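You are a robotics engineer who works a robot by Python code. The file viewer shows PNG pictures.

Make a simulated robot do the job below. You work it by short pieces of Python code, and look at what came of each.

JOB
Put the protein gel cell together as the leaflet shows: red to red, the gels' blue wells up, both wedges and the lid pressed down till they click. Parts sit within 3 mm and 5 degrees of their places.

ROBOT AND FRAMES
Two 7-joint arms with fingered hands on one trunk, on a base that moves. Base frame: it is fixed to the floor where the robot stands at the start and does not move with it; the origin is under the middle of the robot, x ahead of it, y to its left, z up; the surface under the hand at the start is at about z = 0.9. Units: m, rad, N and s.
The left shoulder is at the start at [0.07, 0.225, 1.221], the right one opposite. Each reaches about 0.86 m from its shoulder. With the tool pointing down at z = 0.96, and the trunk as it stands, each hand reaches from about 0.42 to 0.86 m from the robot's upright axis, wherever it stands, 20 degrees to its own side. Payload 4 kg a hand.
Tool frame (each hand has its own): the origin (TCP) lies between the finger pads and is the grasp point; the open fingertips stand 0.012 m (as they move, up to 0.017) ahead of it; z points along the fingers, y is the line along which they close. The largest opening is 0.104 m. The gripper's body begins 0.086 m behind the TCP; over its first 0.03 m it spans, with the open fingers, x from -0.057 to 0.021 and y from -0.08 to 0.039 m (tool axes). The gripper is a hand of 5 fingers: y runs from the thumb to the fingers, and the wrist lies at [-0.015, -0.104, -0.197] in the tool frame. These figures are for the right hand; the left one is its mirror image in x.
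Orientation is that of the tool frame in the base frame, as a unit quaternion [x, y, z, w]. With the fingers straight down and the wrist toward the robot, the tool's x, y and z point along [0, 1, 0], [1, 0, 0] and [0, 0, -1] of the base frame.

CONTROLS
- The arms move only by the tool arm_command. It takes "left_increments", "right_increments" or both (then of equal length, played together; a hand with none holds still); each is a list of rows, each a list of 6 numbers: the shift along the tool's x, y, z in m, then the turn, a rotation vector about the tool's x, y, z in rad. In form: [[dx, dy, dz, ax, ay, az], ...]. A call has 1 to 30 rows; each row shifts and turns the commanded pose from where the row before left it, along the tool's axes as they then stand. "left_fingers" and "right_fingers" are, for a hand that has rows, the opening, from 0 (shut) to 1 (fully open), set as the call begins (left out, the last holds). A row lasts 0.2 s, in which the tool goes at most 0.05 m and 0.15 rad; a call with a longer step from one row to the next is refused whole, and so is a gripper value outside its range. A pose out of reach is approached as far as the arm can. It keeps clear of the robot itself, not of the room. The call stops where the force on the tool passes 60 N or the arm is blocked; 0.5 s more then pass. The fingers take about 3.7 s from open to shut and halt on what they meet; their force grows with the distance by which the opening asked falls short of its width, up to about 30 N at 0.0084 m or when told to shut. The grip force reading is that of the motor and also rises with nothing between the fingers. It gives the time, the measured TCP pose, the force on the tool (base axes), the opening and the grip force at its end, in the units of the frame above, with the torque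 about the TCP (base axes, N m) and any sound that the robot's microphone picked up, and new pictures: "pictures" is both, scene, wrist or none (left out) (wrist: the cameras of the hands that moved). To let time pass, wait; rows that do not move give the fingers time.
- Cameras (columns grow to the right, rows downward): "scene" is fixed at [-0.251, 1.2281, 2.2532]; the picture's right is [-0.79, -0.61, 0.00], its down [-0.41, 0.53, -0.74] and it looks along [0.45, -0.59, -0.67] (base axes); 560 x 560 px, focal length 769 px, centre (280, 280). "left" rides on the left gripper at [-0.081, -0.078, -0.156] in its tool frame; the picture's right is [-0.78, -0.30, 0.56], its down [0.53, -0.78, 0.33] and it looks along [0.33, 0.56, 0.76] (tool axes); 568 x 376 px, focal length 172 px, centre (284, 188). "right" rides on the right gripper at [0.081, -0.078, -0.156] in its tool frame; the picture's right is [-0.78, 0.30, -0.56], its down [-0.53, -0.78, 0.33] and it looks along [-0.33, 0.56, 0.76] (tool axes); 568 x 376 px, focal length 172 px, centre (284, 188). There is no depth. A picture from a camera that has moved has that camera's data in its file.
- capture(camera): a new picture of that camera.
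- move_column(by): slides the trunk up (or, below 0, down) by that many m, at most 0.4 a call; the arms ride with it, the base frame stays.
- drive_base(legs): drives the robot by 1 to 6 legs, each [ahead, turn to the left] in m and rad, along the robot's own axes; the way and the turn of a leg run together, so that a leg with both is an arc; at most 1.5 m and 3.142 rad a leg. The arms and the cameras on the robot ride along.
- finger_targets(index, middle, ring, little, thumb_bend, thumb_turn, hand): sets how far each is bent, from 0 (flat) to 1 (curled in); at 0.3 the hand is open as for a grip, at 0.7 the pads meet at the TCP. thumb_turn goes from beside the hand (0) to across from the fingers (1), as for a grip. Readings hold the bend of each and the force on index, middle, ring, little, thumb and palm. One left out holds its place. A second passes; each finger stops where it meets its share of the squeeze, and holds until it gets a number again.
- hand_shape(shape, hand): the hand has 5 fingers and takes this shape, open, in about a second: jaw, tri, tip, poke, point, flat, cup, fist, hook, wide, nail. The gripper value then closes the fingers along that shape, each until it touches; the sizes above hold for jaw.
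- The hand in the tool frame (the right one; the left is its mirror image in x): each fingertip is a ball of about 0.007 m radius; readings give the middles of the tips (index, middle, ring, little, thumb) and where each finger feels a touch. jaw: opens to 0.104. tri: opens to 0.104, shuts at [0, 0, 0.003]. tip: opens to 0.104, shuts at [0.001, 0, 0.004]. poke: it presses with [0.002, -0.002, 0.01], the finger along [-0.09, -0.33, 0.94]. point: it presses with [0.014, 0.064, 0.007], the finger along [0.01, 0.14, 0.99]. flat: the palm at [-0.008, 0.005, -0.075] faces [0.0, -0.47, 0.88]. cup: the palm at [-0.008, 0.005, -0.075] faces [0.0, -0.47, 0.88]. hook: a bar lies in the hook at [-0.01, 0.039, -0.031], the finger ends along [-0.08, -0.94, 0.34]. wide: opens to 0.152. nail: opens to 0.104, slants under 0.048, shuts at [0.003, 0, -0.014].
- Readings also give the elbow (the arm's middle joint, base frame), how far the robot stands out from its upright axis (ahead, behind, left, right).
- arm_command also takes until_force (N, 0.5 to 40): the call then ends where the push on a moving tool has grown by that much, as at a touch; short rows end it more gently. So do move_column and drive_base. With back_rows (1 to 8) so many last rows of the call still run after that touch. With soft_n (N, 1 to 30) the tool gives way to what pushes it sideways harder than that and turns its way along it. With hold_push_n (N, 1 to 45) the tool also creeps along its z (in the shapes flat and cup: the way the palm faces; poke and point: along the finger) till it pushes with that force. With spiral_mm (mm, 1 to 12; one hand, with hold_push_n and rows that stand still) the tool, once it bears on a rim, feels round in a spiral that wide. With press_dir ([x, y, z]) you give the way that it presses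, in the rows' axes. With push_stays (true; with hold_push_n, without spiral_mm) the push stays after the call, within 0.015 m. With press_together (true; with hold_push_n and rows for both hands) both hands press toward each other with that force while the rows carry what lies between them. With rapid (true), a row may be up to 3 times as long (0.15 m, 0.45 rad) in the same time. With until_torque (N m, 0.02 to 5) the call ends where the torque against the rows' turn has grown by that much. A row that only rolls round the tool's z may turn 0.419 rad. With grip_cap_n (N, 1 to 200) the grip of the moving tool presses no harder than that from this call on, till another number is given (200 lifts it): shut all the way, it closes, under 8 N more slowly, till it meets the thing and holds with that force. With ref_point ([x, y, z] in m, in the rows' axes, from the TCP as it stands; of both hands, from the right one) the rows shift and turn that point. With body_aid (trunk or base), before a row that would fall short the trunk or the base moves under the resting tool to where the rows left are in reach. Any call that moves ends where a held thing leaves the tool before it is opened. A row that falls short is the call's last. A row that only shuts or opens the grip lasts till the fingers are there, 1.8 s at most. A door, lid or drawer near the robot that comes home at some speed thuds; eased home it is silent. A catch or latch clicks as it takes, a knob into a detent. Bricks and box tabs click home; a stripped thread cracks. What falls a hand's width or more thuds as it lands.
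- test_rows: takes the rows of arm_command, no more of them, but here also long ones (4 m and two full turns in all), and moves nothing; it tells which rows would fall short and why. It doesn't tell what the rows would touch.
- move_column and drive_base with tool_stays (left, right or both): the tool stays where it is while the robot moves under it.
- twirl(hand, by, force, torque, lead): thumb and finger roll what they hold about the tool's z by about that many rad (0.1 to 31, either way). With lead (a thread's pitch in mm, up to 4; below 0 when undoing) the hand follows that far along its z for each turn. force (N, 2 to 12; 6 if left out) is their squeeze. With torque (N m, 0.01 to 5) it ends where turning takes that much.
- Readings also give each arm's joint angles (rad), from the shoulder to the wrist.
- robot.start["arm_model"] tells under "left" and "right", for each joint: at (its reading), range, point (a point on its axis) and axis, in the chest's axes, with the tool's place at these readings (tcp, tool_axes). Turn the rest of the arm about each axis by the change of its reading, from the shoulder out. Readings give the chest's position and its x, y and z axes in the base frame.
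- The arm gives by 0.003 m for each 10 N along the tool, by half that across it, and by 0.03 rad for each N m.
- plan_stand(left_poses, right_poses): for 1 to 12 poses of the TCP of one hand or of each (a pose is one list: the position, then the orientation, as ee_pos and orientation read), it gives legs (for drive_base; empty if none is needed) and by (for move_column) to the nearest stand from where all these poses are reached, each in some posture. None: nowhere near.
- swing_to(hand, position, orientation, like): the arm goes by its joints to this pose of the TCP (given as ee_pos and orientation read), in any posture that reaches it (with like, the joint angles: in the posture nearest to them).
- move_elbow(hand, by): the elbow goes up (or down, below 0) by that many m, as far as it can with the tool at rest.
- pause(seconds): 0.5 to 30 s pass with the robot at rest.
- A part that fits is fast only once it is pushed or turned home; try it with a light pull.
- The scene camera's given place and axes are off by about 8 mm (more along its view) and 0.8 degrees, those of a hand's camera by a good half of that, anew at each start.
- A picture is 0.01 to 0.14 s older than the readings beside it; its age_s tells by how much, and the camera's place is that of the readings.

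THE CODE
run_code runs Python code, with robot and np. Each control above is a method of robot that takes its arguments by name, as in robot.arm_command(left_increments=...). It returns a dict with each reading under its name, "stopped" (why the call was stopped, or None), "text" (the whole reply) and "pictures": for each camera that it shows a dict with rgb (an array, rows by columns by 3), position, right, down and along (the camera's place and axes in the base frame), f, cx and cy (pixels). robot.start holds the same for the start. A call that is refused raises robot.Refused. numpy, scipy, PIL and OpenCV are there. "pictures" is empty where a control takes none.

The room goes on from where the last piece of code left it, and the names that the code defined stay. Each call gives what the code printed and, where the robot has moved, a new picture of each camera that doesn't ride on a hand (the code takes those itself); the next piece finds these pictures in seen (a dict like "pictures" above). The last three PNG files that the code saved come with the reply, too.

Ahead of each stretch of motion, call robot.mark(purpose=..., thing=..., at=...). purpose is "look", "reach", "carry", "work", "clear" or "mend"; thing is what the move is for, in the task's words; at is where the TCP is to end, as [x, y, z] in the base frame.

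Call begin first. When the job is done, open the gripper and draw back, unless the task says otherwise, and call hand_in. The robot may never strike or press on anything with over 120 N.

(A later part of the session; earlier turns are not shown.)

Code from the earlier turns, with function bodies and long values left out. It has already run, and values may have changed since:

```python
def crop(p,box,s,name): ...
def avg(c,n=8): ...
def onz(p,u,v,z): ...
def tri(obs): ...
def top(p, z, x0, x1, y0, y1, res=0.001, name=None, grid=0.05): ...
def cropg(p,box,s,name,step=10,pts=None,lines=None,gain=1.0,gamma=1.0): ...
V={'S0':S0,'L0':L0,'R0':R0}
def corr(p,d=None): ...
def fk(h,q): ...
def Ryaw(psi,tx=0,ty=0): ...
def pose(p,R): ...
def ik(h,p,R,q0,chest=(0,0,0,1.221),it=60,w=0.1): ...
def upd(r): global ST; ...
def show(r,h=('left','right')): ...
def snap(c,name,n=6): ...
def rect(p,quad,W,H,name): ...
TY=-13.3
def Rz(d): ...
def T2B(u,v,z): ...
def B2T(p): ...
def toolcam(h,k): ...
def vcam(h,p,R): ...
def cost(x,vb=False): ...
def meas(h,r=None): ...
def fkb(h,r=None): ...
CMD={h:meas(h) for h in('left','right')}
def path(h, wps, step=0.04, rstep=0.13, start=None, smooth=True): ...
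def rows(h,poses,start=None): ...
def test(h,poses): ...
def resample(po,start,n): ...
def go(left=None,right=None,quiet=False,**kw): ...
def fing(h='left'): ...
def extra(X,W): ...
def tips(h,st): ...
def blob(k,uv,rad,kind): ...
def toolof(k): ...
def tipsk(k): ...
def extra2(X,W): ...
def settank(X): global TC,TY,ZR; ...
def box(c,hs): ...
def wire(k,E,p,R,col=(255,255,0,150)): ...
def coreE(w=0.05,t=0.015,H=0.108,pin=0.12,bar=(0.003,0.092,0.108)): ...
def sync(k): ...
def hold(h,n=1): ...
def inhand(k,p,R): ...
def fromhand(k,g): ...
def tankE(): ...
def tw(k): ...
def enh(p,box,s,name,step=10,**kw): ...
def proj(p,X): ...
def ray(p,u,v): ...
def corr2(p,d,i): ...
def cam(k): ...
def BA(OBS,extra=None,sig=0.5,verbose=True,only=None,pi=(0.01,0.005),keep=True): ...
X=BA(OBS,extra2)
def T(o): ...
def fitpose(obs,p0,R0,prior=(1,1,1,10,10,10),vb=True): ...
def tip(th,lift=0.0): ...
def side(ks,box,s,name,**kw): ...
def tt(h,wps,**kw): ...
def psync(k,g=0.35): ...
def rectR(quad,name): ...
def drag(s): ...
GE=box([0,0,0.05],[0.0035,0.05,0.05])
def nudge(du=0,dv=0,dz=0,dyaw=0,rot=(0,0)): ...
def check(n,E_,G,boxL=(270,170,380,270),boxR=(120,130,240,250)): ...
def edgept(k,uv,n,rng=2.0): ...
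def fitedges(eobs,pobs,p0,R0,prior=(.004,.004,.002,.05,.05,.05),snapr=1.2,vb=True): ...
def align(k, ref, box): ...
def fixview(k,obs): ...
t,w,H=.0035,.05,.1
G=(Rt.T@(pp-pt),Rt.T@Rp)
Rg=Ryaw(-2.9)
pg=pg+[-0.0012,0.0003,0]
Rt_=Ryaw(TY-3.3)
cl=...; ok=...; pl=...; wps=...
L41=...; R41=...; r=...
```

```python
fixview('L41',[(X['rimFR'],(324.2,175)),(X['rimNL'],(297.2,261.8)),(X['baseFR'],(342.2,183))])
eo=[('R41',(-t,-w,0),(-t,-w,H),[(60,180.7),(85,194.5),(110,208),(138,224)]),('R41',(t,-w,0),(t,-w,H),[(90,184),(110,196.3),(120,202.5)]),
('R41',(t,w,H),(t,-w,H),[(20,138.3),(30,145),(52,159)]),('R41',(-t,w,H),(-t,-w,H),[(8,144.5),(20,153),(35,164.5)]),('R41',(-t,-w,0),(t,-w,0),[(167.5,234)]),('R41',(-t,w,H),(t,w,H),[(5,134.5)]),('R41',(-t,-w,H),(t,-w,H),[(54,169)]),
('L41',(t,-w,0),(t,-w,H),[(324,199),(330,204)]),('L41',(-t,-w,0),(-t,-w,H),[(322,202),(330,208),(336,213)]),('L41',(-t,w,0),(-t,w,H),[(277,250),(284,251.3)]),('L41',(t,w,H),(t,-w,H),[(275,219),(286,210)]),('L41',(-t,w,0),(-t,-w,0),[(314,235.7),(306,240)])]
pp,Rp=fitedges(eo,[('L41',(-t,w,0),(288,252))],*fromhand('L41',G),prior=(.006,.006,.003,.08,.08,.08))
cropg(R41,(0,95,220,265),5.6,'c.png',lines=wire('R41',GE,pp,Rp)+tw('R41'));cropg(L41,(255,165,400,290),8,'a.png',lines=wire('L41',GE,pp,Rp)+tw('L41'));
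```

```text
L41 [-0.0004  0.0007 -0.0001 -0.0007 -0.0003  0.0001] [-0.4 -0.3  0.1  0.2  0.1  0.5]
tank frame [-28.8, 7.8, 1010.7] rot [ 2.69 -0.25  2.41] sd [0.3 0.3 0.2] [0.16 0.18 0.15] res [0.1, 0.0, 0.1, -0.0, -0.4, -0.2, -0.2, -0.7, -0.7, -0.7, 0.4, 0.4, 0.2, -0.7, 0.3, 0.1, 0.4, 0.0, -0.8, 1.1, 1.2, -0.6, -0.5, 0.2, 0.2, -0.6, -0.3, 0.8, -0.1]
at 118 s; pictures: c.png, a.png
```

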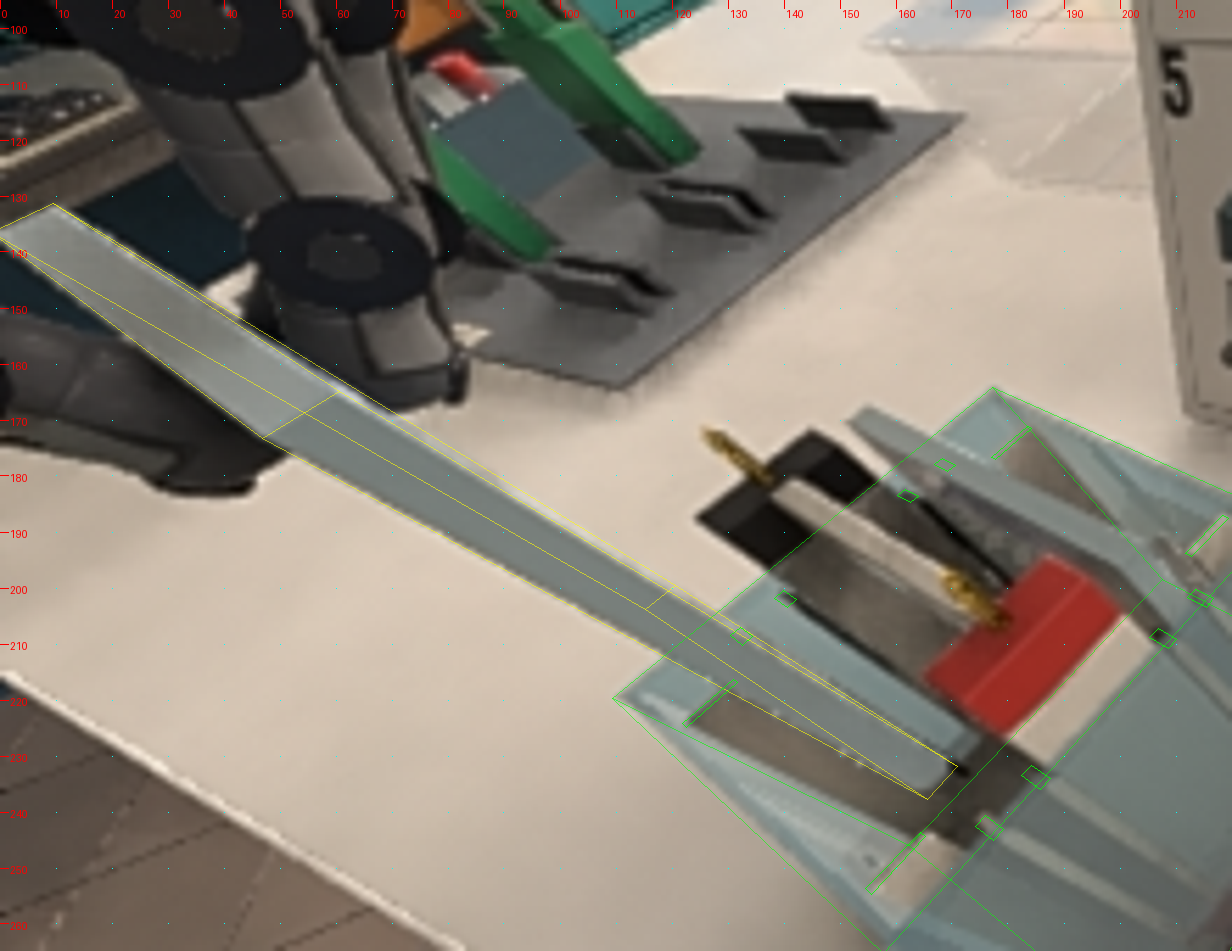

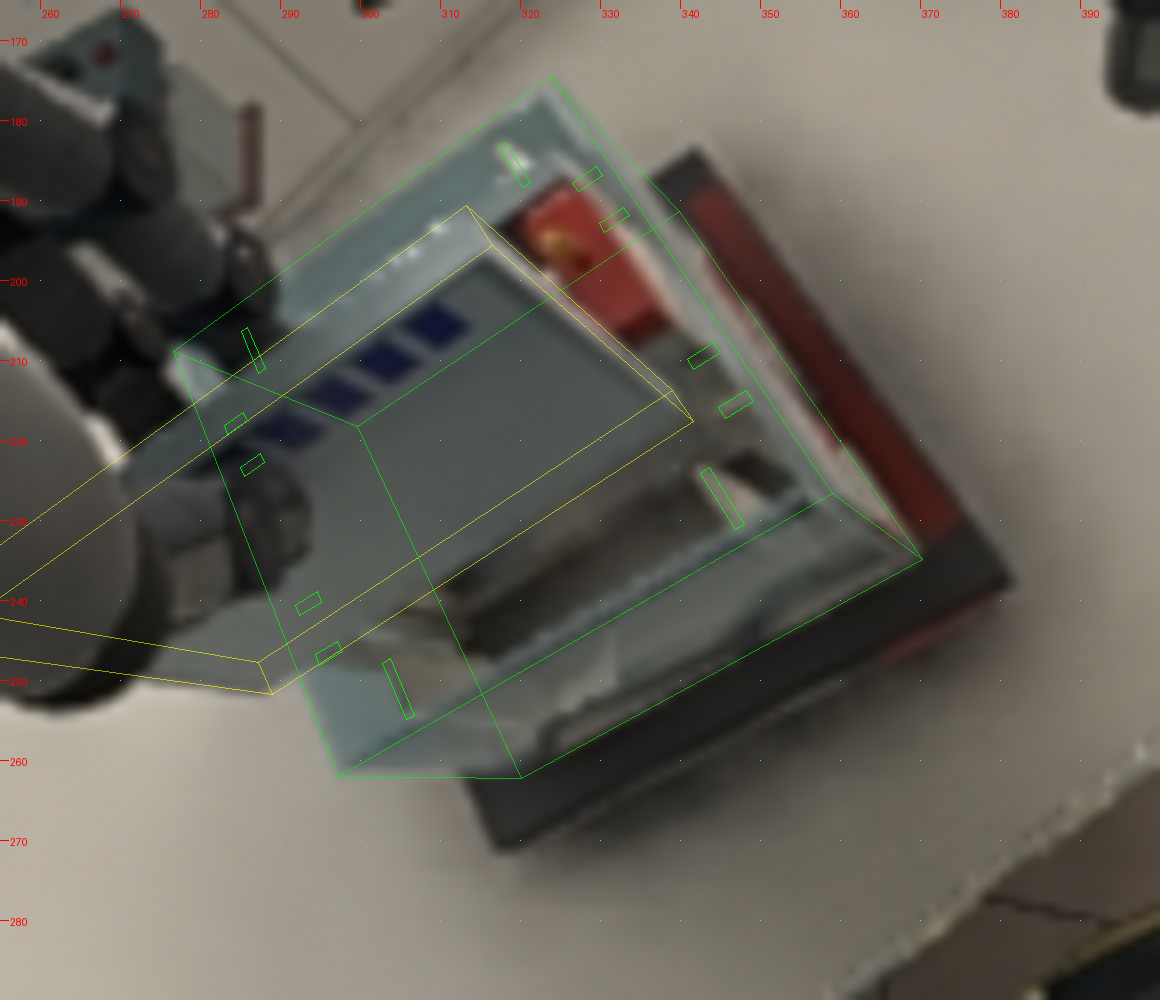

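```python
def aim(pp,Rp,u,v,z,Rd=None,cmd=None):
    Rd=Rz(TY) if Rd is None else Rd; D=Rd@Rp.T; c,Rc=cmd or CMD['left']
    return (T2B(u,v,z)+D@(c-pp),D@Rc)
pt,Rt=toolof('L41'); G=(Rt.T@(pp-pt),Rt.T@Rp)
r=go(left=path('left',[aim(pp,Rp,-0.0229,0,1.0075)],step=0.004,rstep=0.03)); fing()
L42=snap('left','L42');R42=snap('right','R42'); align('R42','R3',(205,245,255,305))
P42=fromhand('L42',G); print(B2T(P42[0]))
cropg(L42,(255,165,400,290),8,'a.png',lines=wire('L42',GE,*P42)+tw('L42'));cropg(R42,(0,95,220,265),5.6,'c.png',lines=wire('R42',GE,T2B(-0.0229,0,1.0075),Rz(TY))+tw('R42'))
```

```text
left meas-cmd mm [-0.2 -0.4  0.6] fk [ 0.6 -1.   0.9] rot mrad [ 0.3  4.  -2.5] 
t 119.5 stopped None base [0.0583, -0.0105, -0.34] chest [0.0591, -0.0108, 1.3266]
left [0.4476, -0.1183, 1.0997] yaw -19.64 z [-0.02  -0.044 -0.999] F [1.1, 0.0, -1.2] M [0.04, 0.02, 0.01] w 0.0039 13.2 q [1.477, 0.468, -1.604, 2.339, 0.826, -1.716, 1.841] el [0.5298, 0.1973, 1.2962]
  >> left joints allow a turn about the tool's z of: [4.538, -1.222]
left_shape tri
left_bend [0.7, 0.71, 1.0, 1.0, 0.67, 1.0]
left_finger forces [4.9, 8.0, 0.0, 0.0, 12.9, 0.0]
left_fingertips [[-0.0078, 0.0071, 0.0034], [0.0118, 0.0044, 0.0029], [0.0251, -0.0047, -0.0653], [0.0369, -0.0046, -0.0707], [0.0016, -0.0107, 0.0032]]
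left_touch [[-0.0082, 0.0022, 0.0032], [0.0108, 0.0002, 0.0029], None, None, [0.0032, -0.0053, 0.0031]]
shift [0.16 0.08] 0.99
[-2.21223885e-02 -9.07086221e-04  1.00790228e+00]
at 119 s; pictures: scene, a.png, c.png
```

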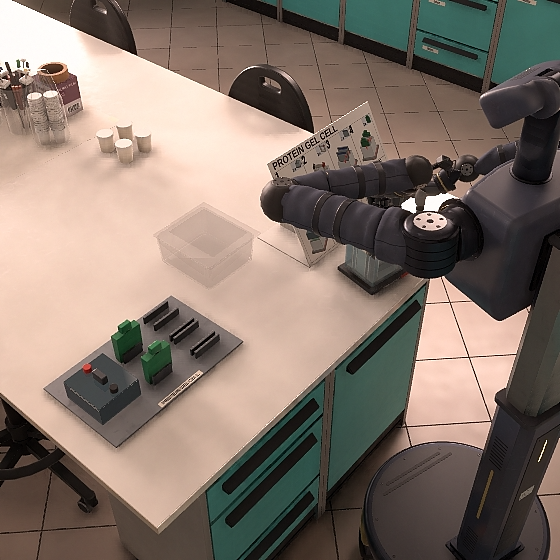

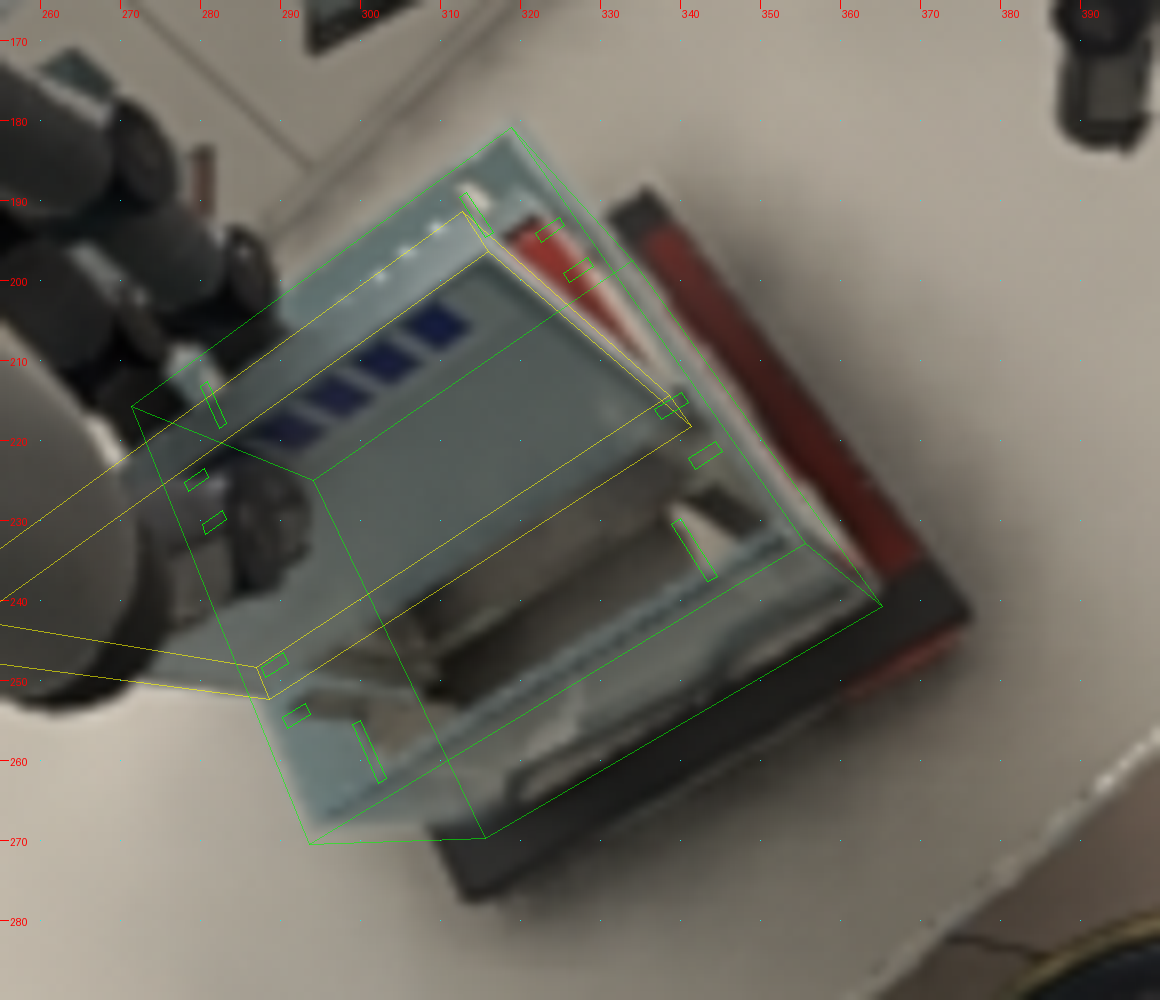

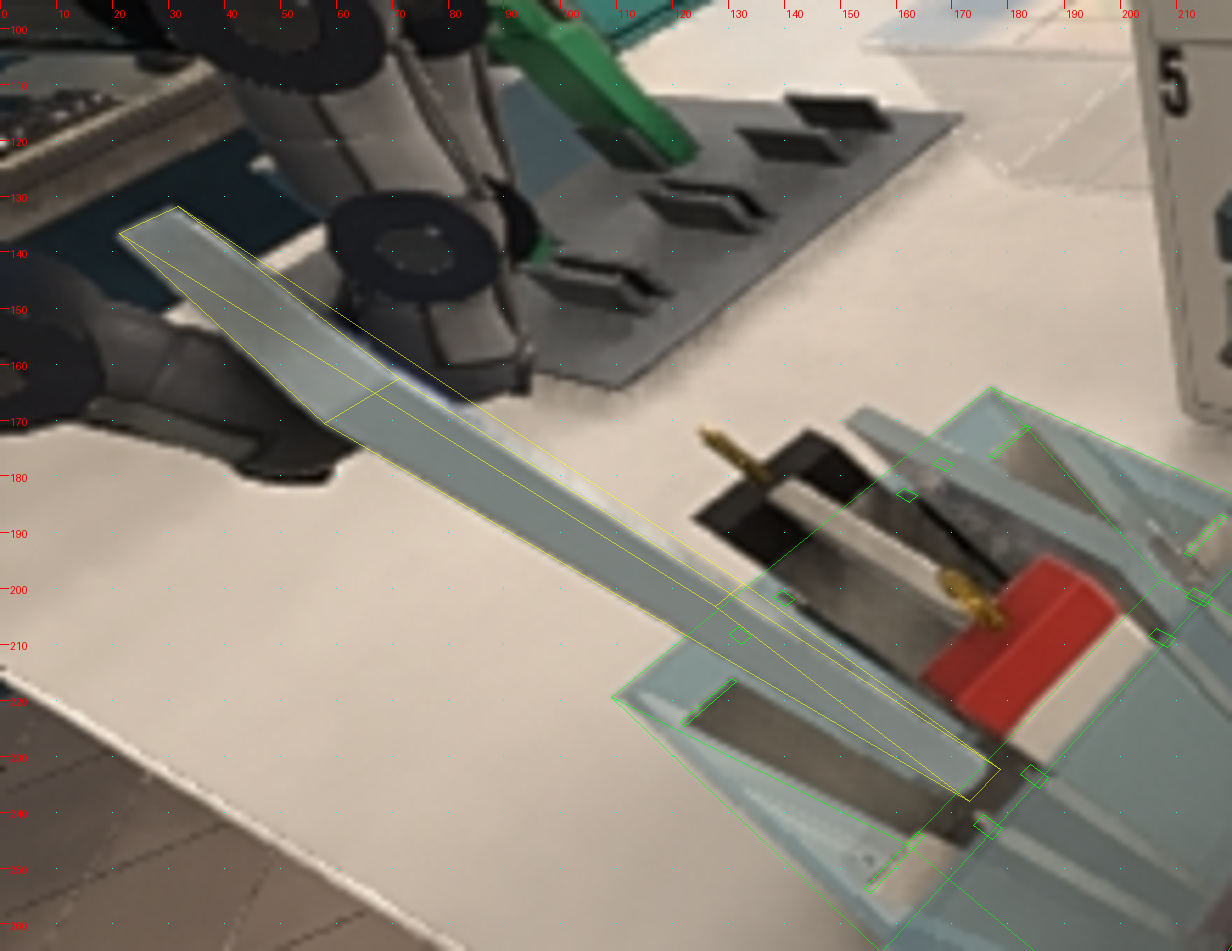

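```python
pl=[nudge(0.2,-0.3,dz) for dz in(-4,-8,-12,-18,-30,-45,-58,-64,-67)]
r=go(left=pl,until_force=3); fing()
R43=snap('right','R43'); align('R43','R3',(215,245,255,305)); L43=snap('left','L43'); print(B2T(fromhand('L43',G)[0]))
cropg(R43,(90,140,250,280),8,'a.png')
```

```text
left meas-cmd mm [ 1.  -0.7 56.5] fk [ 1.2 -1.1 57.2] rot mrad [ 1.4  2.3 -2.5] RESET
t 120.8 stopped stopped in row 4 (left hand): the force on the tool changed by as much as was asked; the commanded pose now lies on the row's line, as far along as the tool got base [0.0583, -0.0105, -0.34] chest [0.0591, -0.0113, 1.3265]
left [0.4489, -0.1189, 1.0886] yaw -19.64 z [-0.019 -0.043 -0.999] F [-0.2, 0.9, 0.1] M [0.07, -0.01, -0.06] w 0.0004 13.0 q [1.454, 0.469, -1.623, 2.332, 0.792, -1.707, 1.84] el [0.5263, 0.1992, 1.2879]
  >> left joints allow a turn about the tool's z of: [4.538, -1.222]
  >> stopped in row 4 (left hand): the force on the tool changed by as much as was asked; the commanded pose now lies on the row's line, as far along as the tool got
left_shape tri
left_bend [0.7, 0.7, 1.0, 1.0, 0.67, 1.0]
left_finger forces [3.5, 9.5, 0.0, 0.1, 13.1, 0.0]
left_fingertips [[-0.0078, 0.0048, 0.0038], [0.0055, 0.0053, 0.0038], [0.0251, -0.0047, -0.0653], [0.0369, -0.0046, -0.0707], [0.001, -0.012, 0.0025]]
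left_touch [[-0.0084, 0.0, 0.0033], [0.0064, -0.0005, 0.0037], None, None, [0.0013, -0.0073, 0.0031]]
shift [-0.09  0.14] 0.995
[-2.17467294e-02  3.93081627e-04  9.97678756e-01]
at 121 s; pictures: scene, a.png
```

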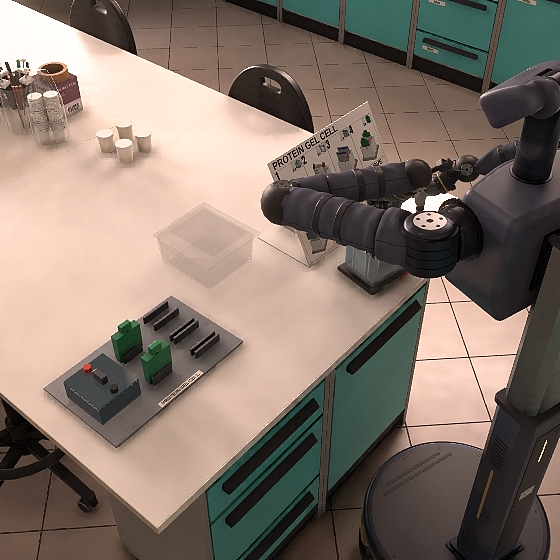

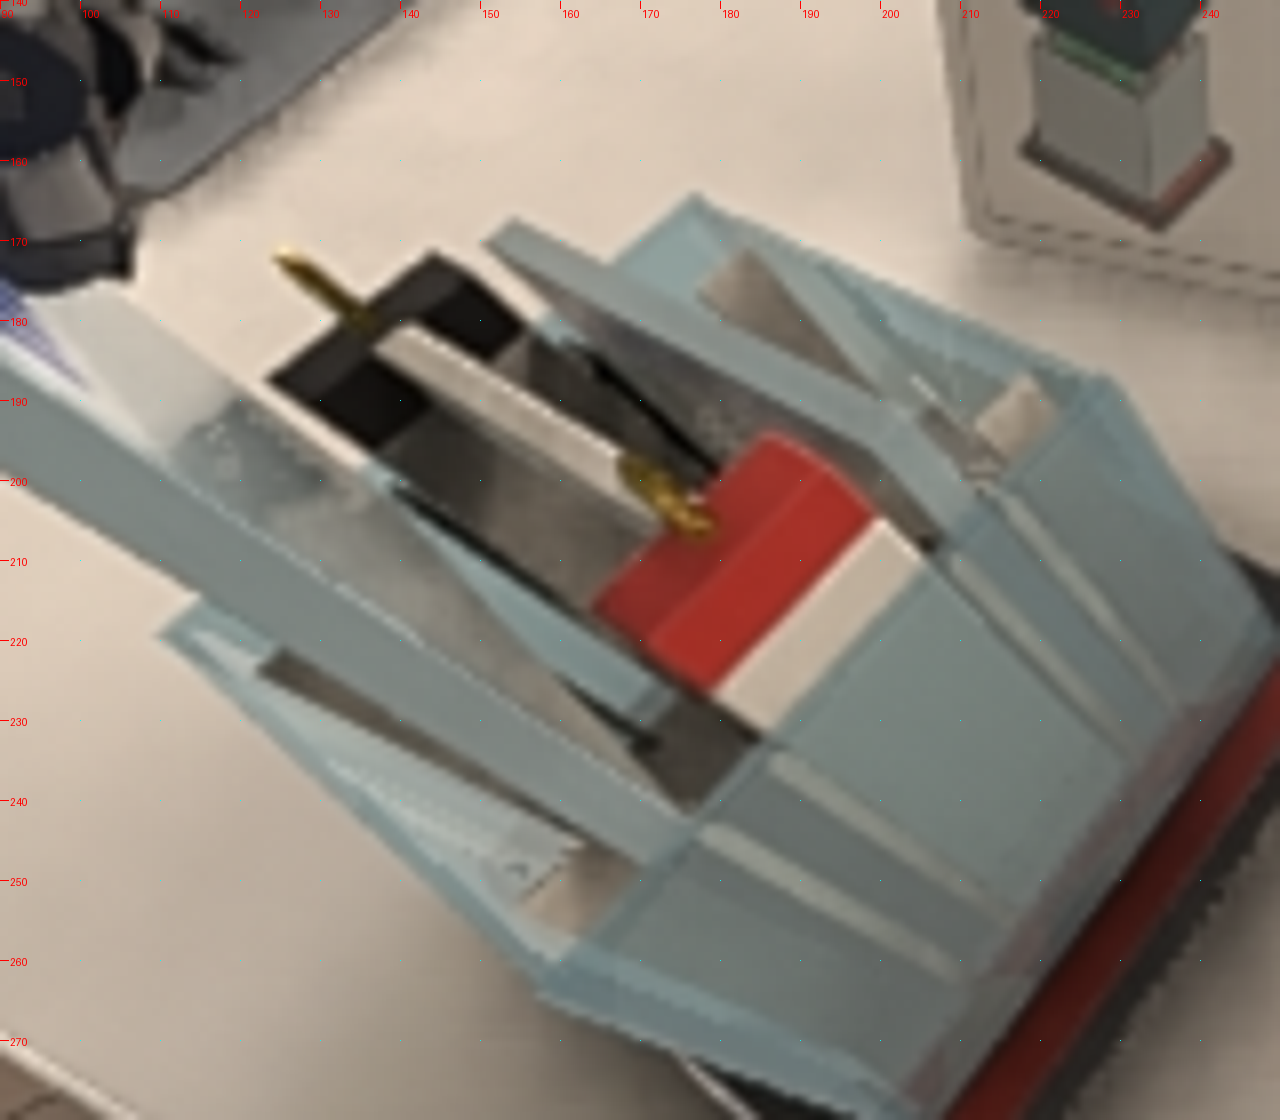

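```python
CMD['left']=(np.array([pl[0][0][0],pl[0][0][1],1.088]),pl[0][1])
robot.mark(purpose='mend',thing='gel',at=list(T2B(-0.023,0,1.03)))
r=go(left=[nudge(0,0,5),nudge(0,0,10)]); fing()
L44=snap('left','L44');R44=snap('right','R44'); align('R44','R3',(215,245,255,305))
side(['L42','L43','L44'],(255,170,350,265),4.5,'b.png')
cropg(L44,(255,165,400,290),8,'a.png');cropg(R44,(0,95,220,265),5.6,'c.png')
```

```text
left meas-cmd mm [-0.3 -0.3  1. ] fk [-0.  -0.9  2.3] rot mrad [ 0.3  4.  -2.5] 
t 121.8 stopped None base [0.0583, -0.0105, -0.34] chest [0.0591, -0.0107, 1.3266]
left [0.4476, -0.1185, 1.099] yaw -19.64 z [-0.02  -0.044 -0.999] F [-0.1, 0.1, -0.8] M [0.01, 0.04, -0.01] w 0.0019 13.4 q [1.47, 0.466, -1.597, 2.339, 0.824, -1.723, 1.838] el [0.5302, 0.2001, 1.295]
  >> left joints allow a turn about the tool's z of: [4.538, -1.222]
left_shape tri
left_bend [0.7, 0.71, 1.0, 1.0, 0.67, 1.0]
left_finger forces [4.8, 7.9, 0.1, 0.1, 12.9, 0.0]
left_fingertips [[-0.0084, 0.0064, 0.0043], [0.0095, 0.0043, 0.003], [0.0251, -0.0047, -0.0653], [0.0369, -0.0046, -0.0707], [0.001, -0.012, 0.0025]]
left_touch [[-0.009, 0.001, 0.0037], [0.0084, 0.0002, 0.003], None, None, [0.0023, -0.0066, 0.0024]]
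shift [-0.06  0.46] 0.976
at 122 s; pictures: scene, b.png, a.png, c.png
```

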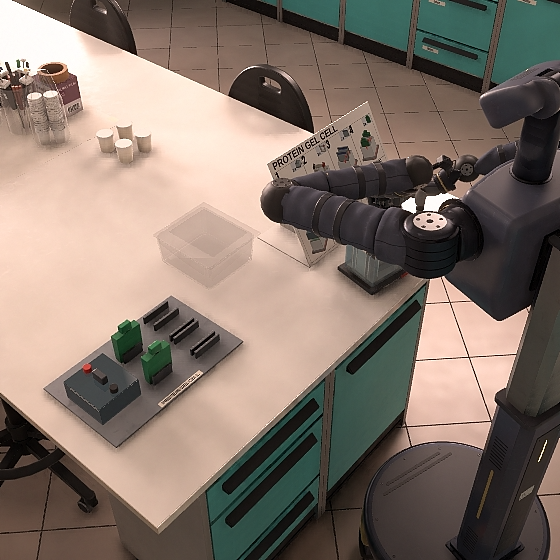

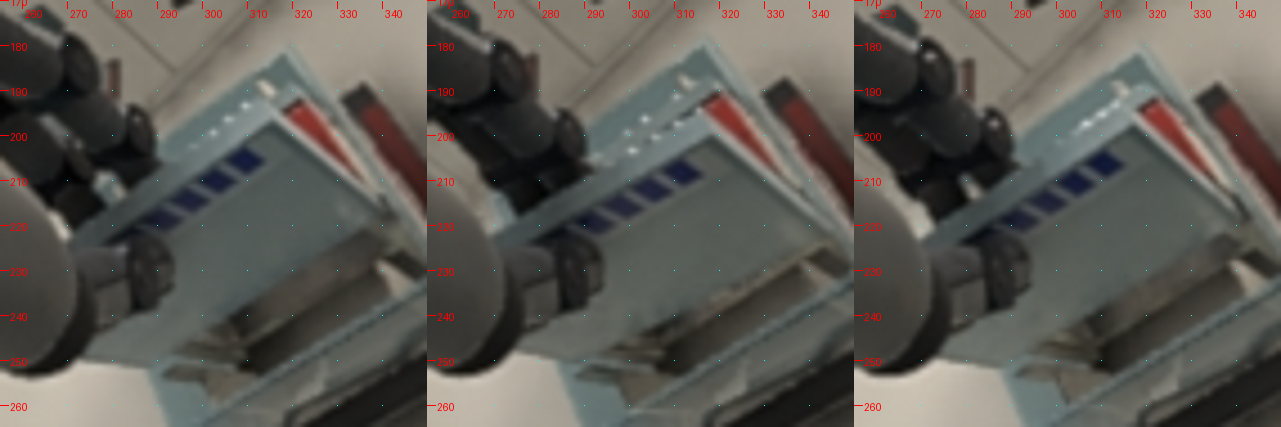

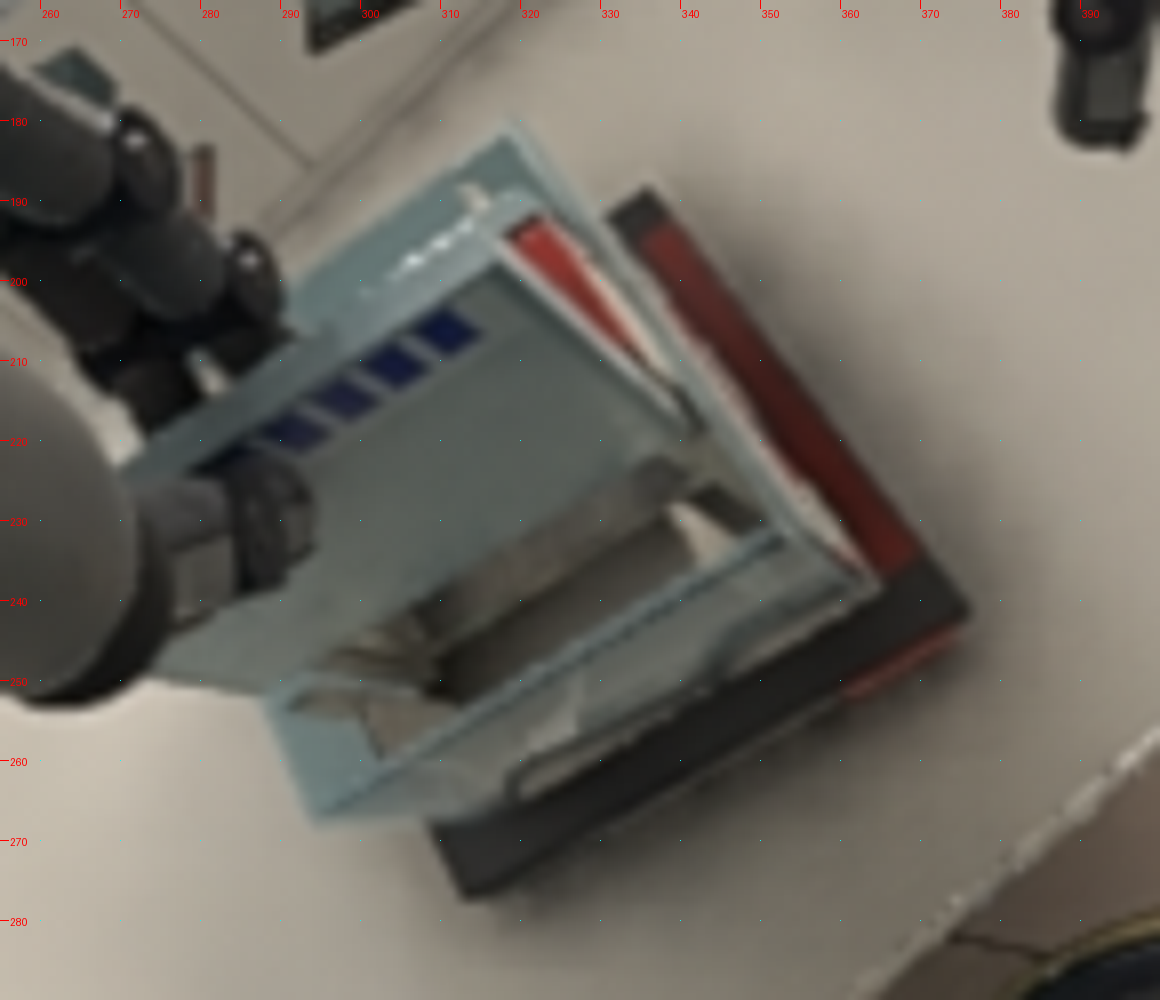

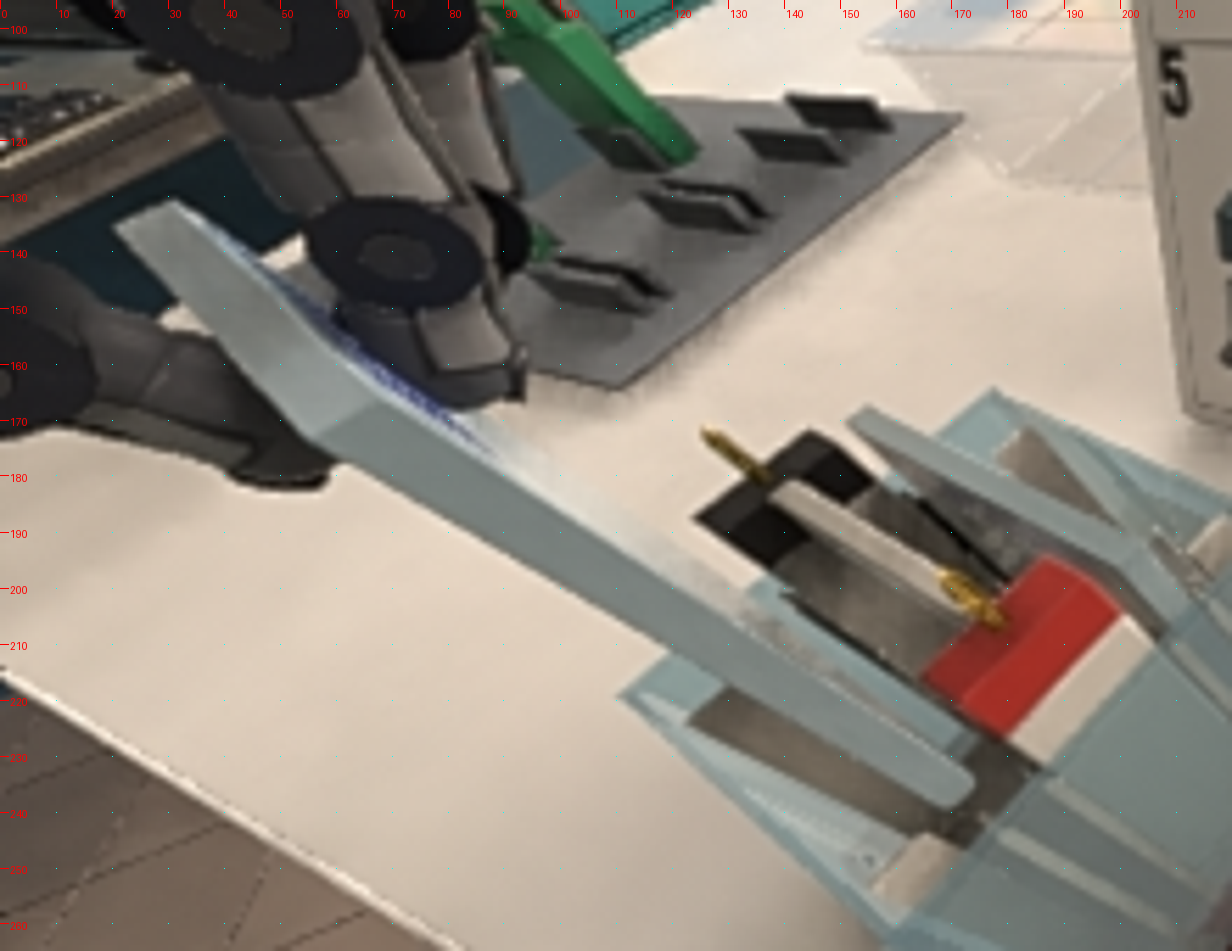

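```python
import inspect
fixview('L44',[(X['rimFR'],(319,179.5)),(X['rimNL'],(294.5,268.7)),(X['baseFR'],(335.8,188))])
t,w,H=.0035,.05,.1
p0,R0=fromhand('L44',G)
print(B2T(p0),R0)
cropg(V['L44'],(250,130,400,290),7,'a.png',lines=wire('L44',GE,p0,R0)+tw('L44'))
cropg(V['R44'],(0,110,260,310),4,'b.png',lines=wire('R44',GE,p0,R0)+tw('R44'))
```

```text
L44 [ 0.0003  0.001  -0.0005 -0.0008  0.0006  0.0006] [ 0.2  0.  -0.5  0.1  0.6  0.4]
[-2.22496120e-02  7.05582206e-04  1.00726616e+00] [[ 9.71759841e-01  2.35953498e-01  2.95934513e-03]
 [-2.35955282e-01  9.71763878e-01  2.63995603e-04]
 [-2.81349401e-03 -9.54813439e-04  9.99995586e-01]]
at 122 s; pictures: a.png, b.png
```

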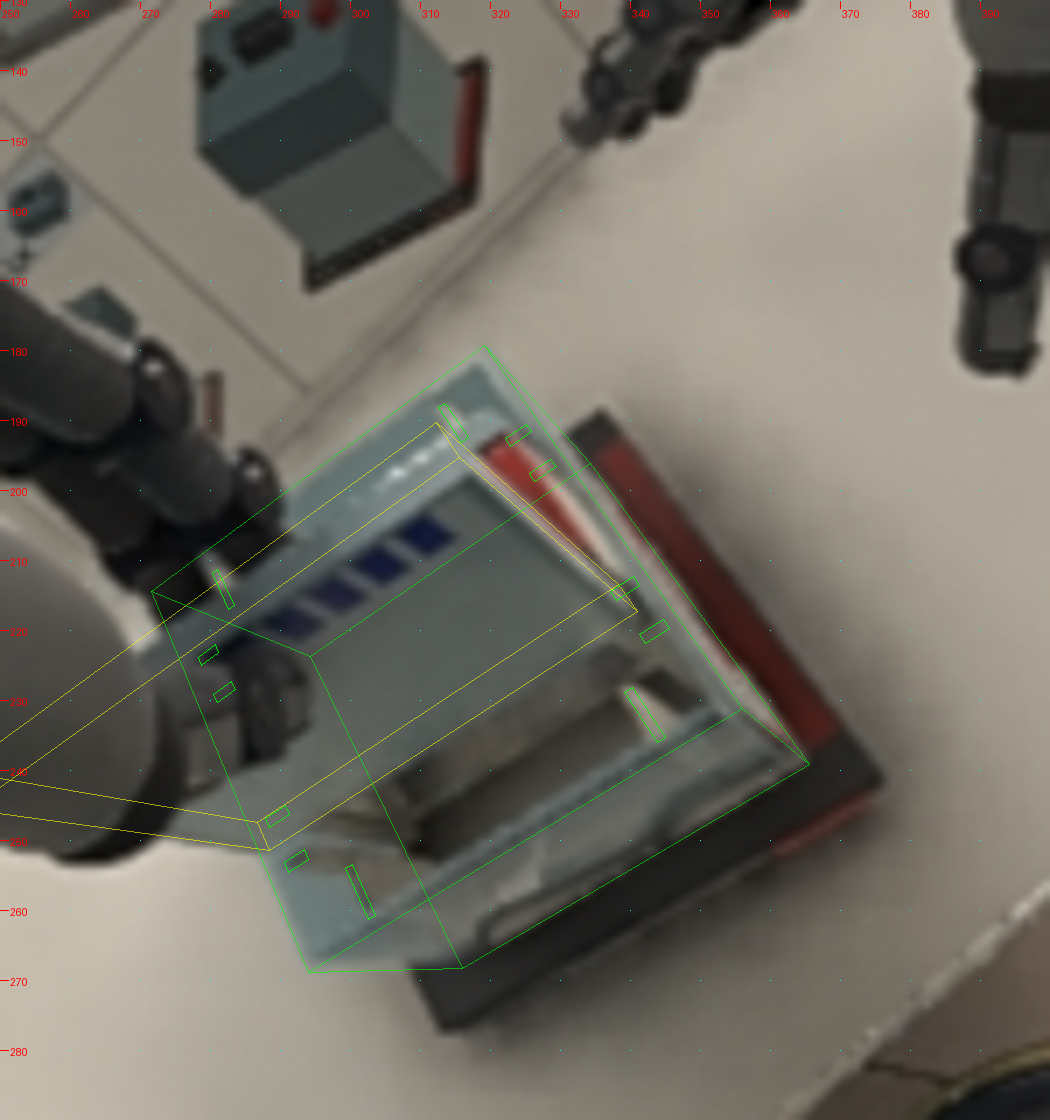

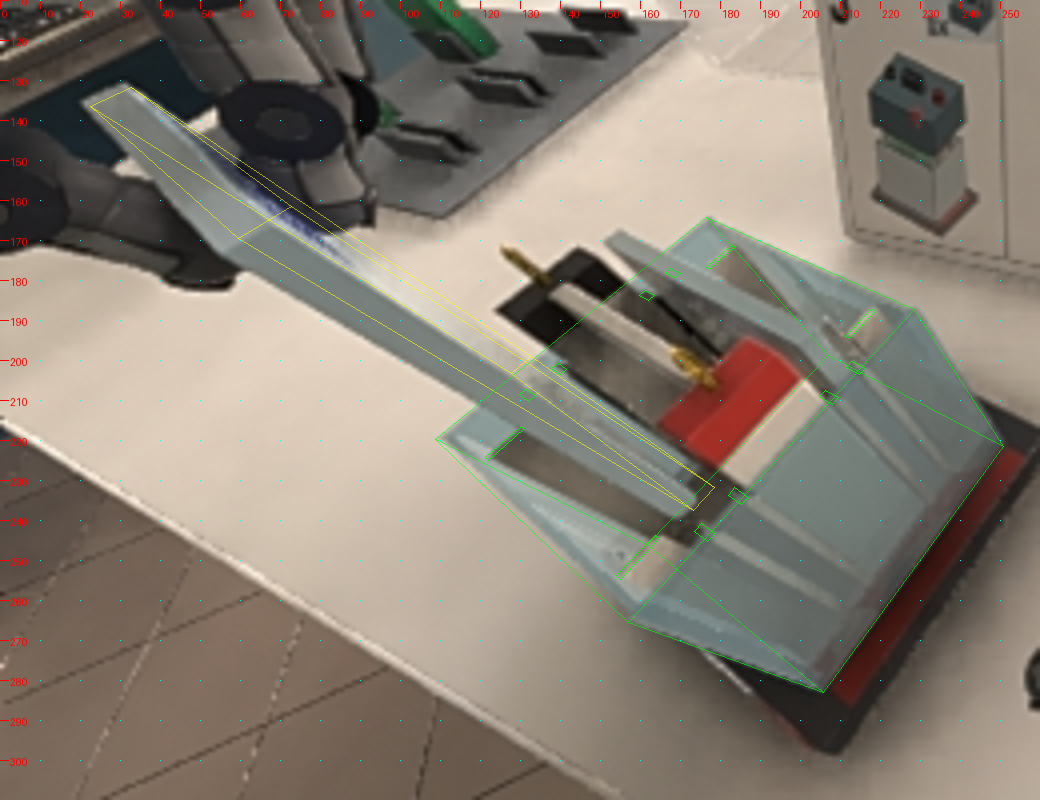

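```python
A=np.array
pobs=[('R44',A([-t,-w,H]),(55.5,173.5)),('R44',A([t,-w,H]),(68.5,165.5)),('R44',A([-t,w,H]),(20.5,135.5)),('R44',A([t,w,H]),(31,130.5)),('L44',A([-t,w,0]),(288,252))]
eobs=[('R44',A([-t,-w,H]),A([-t,-w,0]),[(90,194),(120,211.5)])]
pp,Rp=fitedges(eobs,pobs,p0,R0)[:2]
print(B2T(pp),np.degrees(np.arctan2(Rp[1,0],Rp[0,0]))-TY, Rz(-TY)@Rp[:,2])
for s in (-1,1): print(B2T(pp+Rp@A([0,s*w,0])))
cropg(V['L44'],(270,170,370,280),10,'a.png',lines=wire('L44',GE,pp,Rp)+tw('L44'))
cropg(V['R44'],(100,170,220,280),9,'b.png',lines=wire('R44',GE,pp,Rp)+tw('R44'))
fing()
```

```text
tank frame [-24.5, 1.0, 1008.0] rot [ 0.87  0.65 -1.43] sd [0.5 0.9 0.3] [0.16 0.31 0.16] res [0.1, 0.1, -0.4, 0.1, 0.3, 0.1, -0.0, -0.1, 0.1, 0.1, 0.0, 0.1]
[-2.44920584e-02  9.96706262e-04  1.00795555e+00] -1.4287070274676736 [ 0.01115457 -0.01538491  0.99981942]
[-0.02574728 -0.04898183  1.0072005 ]
[-0.02323684  0.05097524  1.0087106 ]
left_shape tri
left_bend [0.7, 0.71, 1.0, 1.0, 0.67, 1.0]
left_finger forces [4.8, 7.9, 0.1, 0.1, 12.9, 0.0]
left_fingertips [[-0.0084, 0.0064, 0.0043], [0.0095, 0.0043, 0.003], [0.0251, -0.0047, -0.0653], [0.0369, -0.0046, -0.0707], [0.001, -0.012, 0.0025]]
left_touch [[-0.009, 0.001, 0.0037], [0.0084, 0.0002, 0.003], None, None, [0.0023, -0.0066, 0.0024]]
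at 122 s; pictures: a.png, b.png
```

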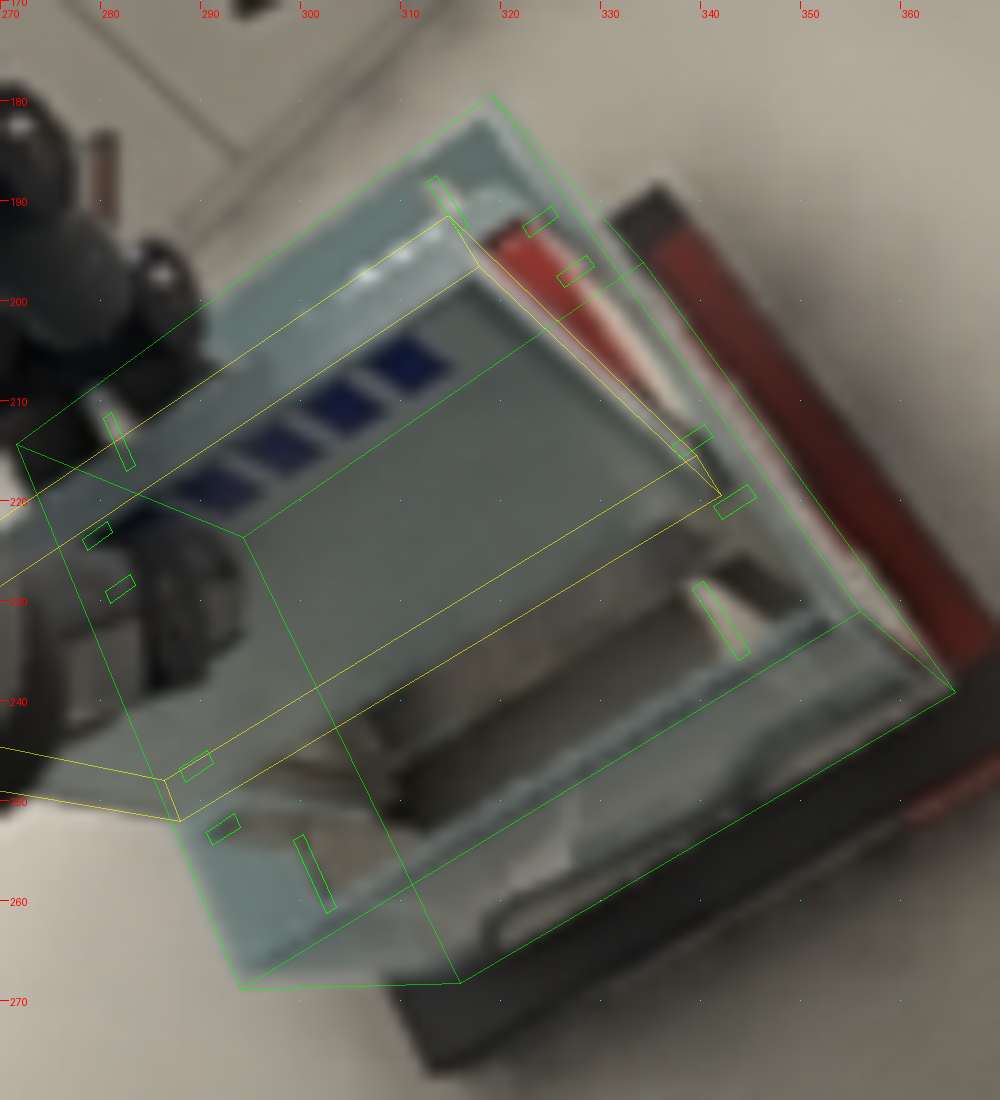

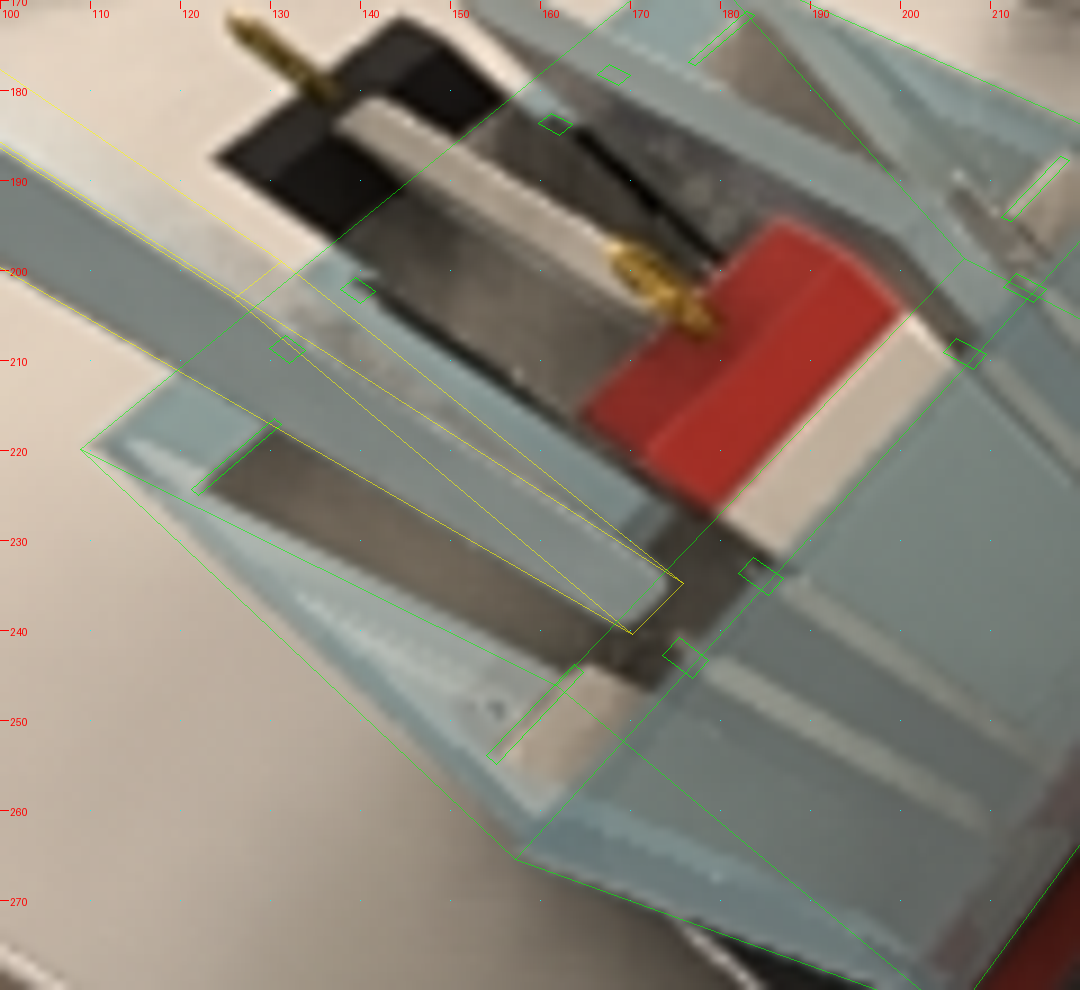

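```python
G=inhand('L44',pp,Rp)
tgt=aim(pp,Rp,-0.0228,-0.0002,1.0015)
print(tgt[0]-CMD['left'][0])
robot.mark(purpose='carry',thing='gel',at=list(map(float,T2B(-0.022,0,1.031))))
r=go(left=path('left',[tgt],step=0.003,rstep=0.012))
snap('left','L45'); snap('right','R45'); align('R45','R3',(215,245,255,305))
p0,R0=fromhand('L45',G); print(B2T(p0))
cropg(V['L45'],(270,170,370,280),10,'a.png',lines=wire('L45',GE,p0,R0)+tw('L45'))
cropg(V['R45'],(10,120,220,280),6,'b.png',lines=wire('R45',GE,p0,R0)+tw('R45'))
fing()
```

```text
[ 8.09633169e-04  5.44690174e-05 -6.36115459e-03]
left meas-cmd mm [-0.7 -0.5  0.9] fk [-0.7 -1.1  2. ] rot mrad [4.5 0.  0. ] 
t 122.8 stopped None base [0.0583, -0.0105, -0.34] chest [0.059, -0.0109, 1.3266]
left [0.4481, -0.1187, 1.0925] yaw -18.05 z [-0.008 -0.057 -0.998] F [-0.1, 0.3, -1.1] M [-0.02, 0.01, -0.03] w 0.002 13.1 q [1.452, 0.461, -1.614, 2.342, 0.785, -1.735, 1.873] el [0.5276, 0.1995, 1.2895]
  >> left joints allow a turn about the tool's z of: [4.712, -1.047]
shift [-0.04  0.27] 0.987
[-0.02436625 -0.00164453  1.0021397 ]
left_shape tri
left_bend [0.7, 0.71, 1.0, 1.0, 0.67, 1.0]
left_finger forces [5.0, 7.9, 0.0, 0.0, 12.8, 0.0]
left_fingertips [[-0.0084, 0.0064, 0.0043], [0.0095, 0.0043, 0.003], [0.0251, -0.0047, -0.0653], [0.0369, -0.0046, -0.0707], [0.001, -0.012, 0.0025]]
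left_touch [[-0.0089, 0.0007, 0.0037], [0.0079, 0.0, 0.0036], None, None, [0.0012, -0.0065, 0.0029]]
at 123 s; pictures: scene, a.png, b.png
```

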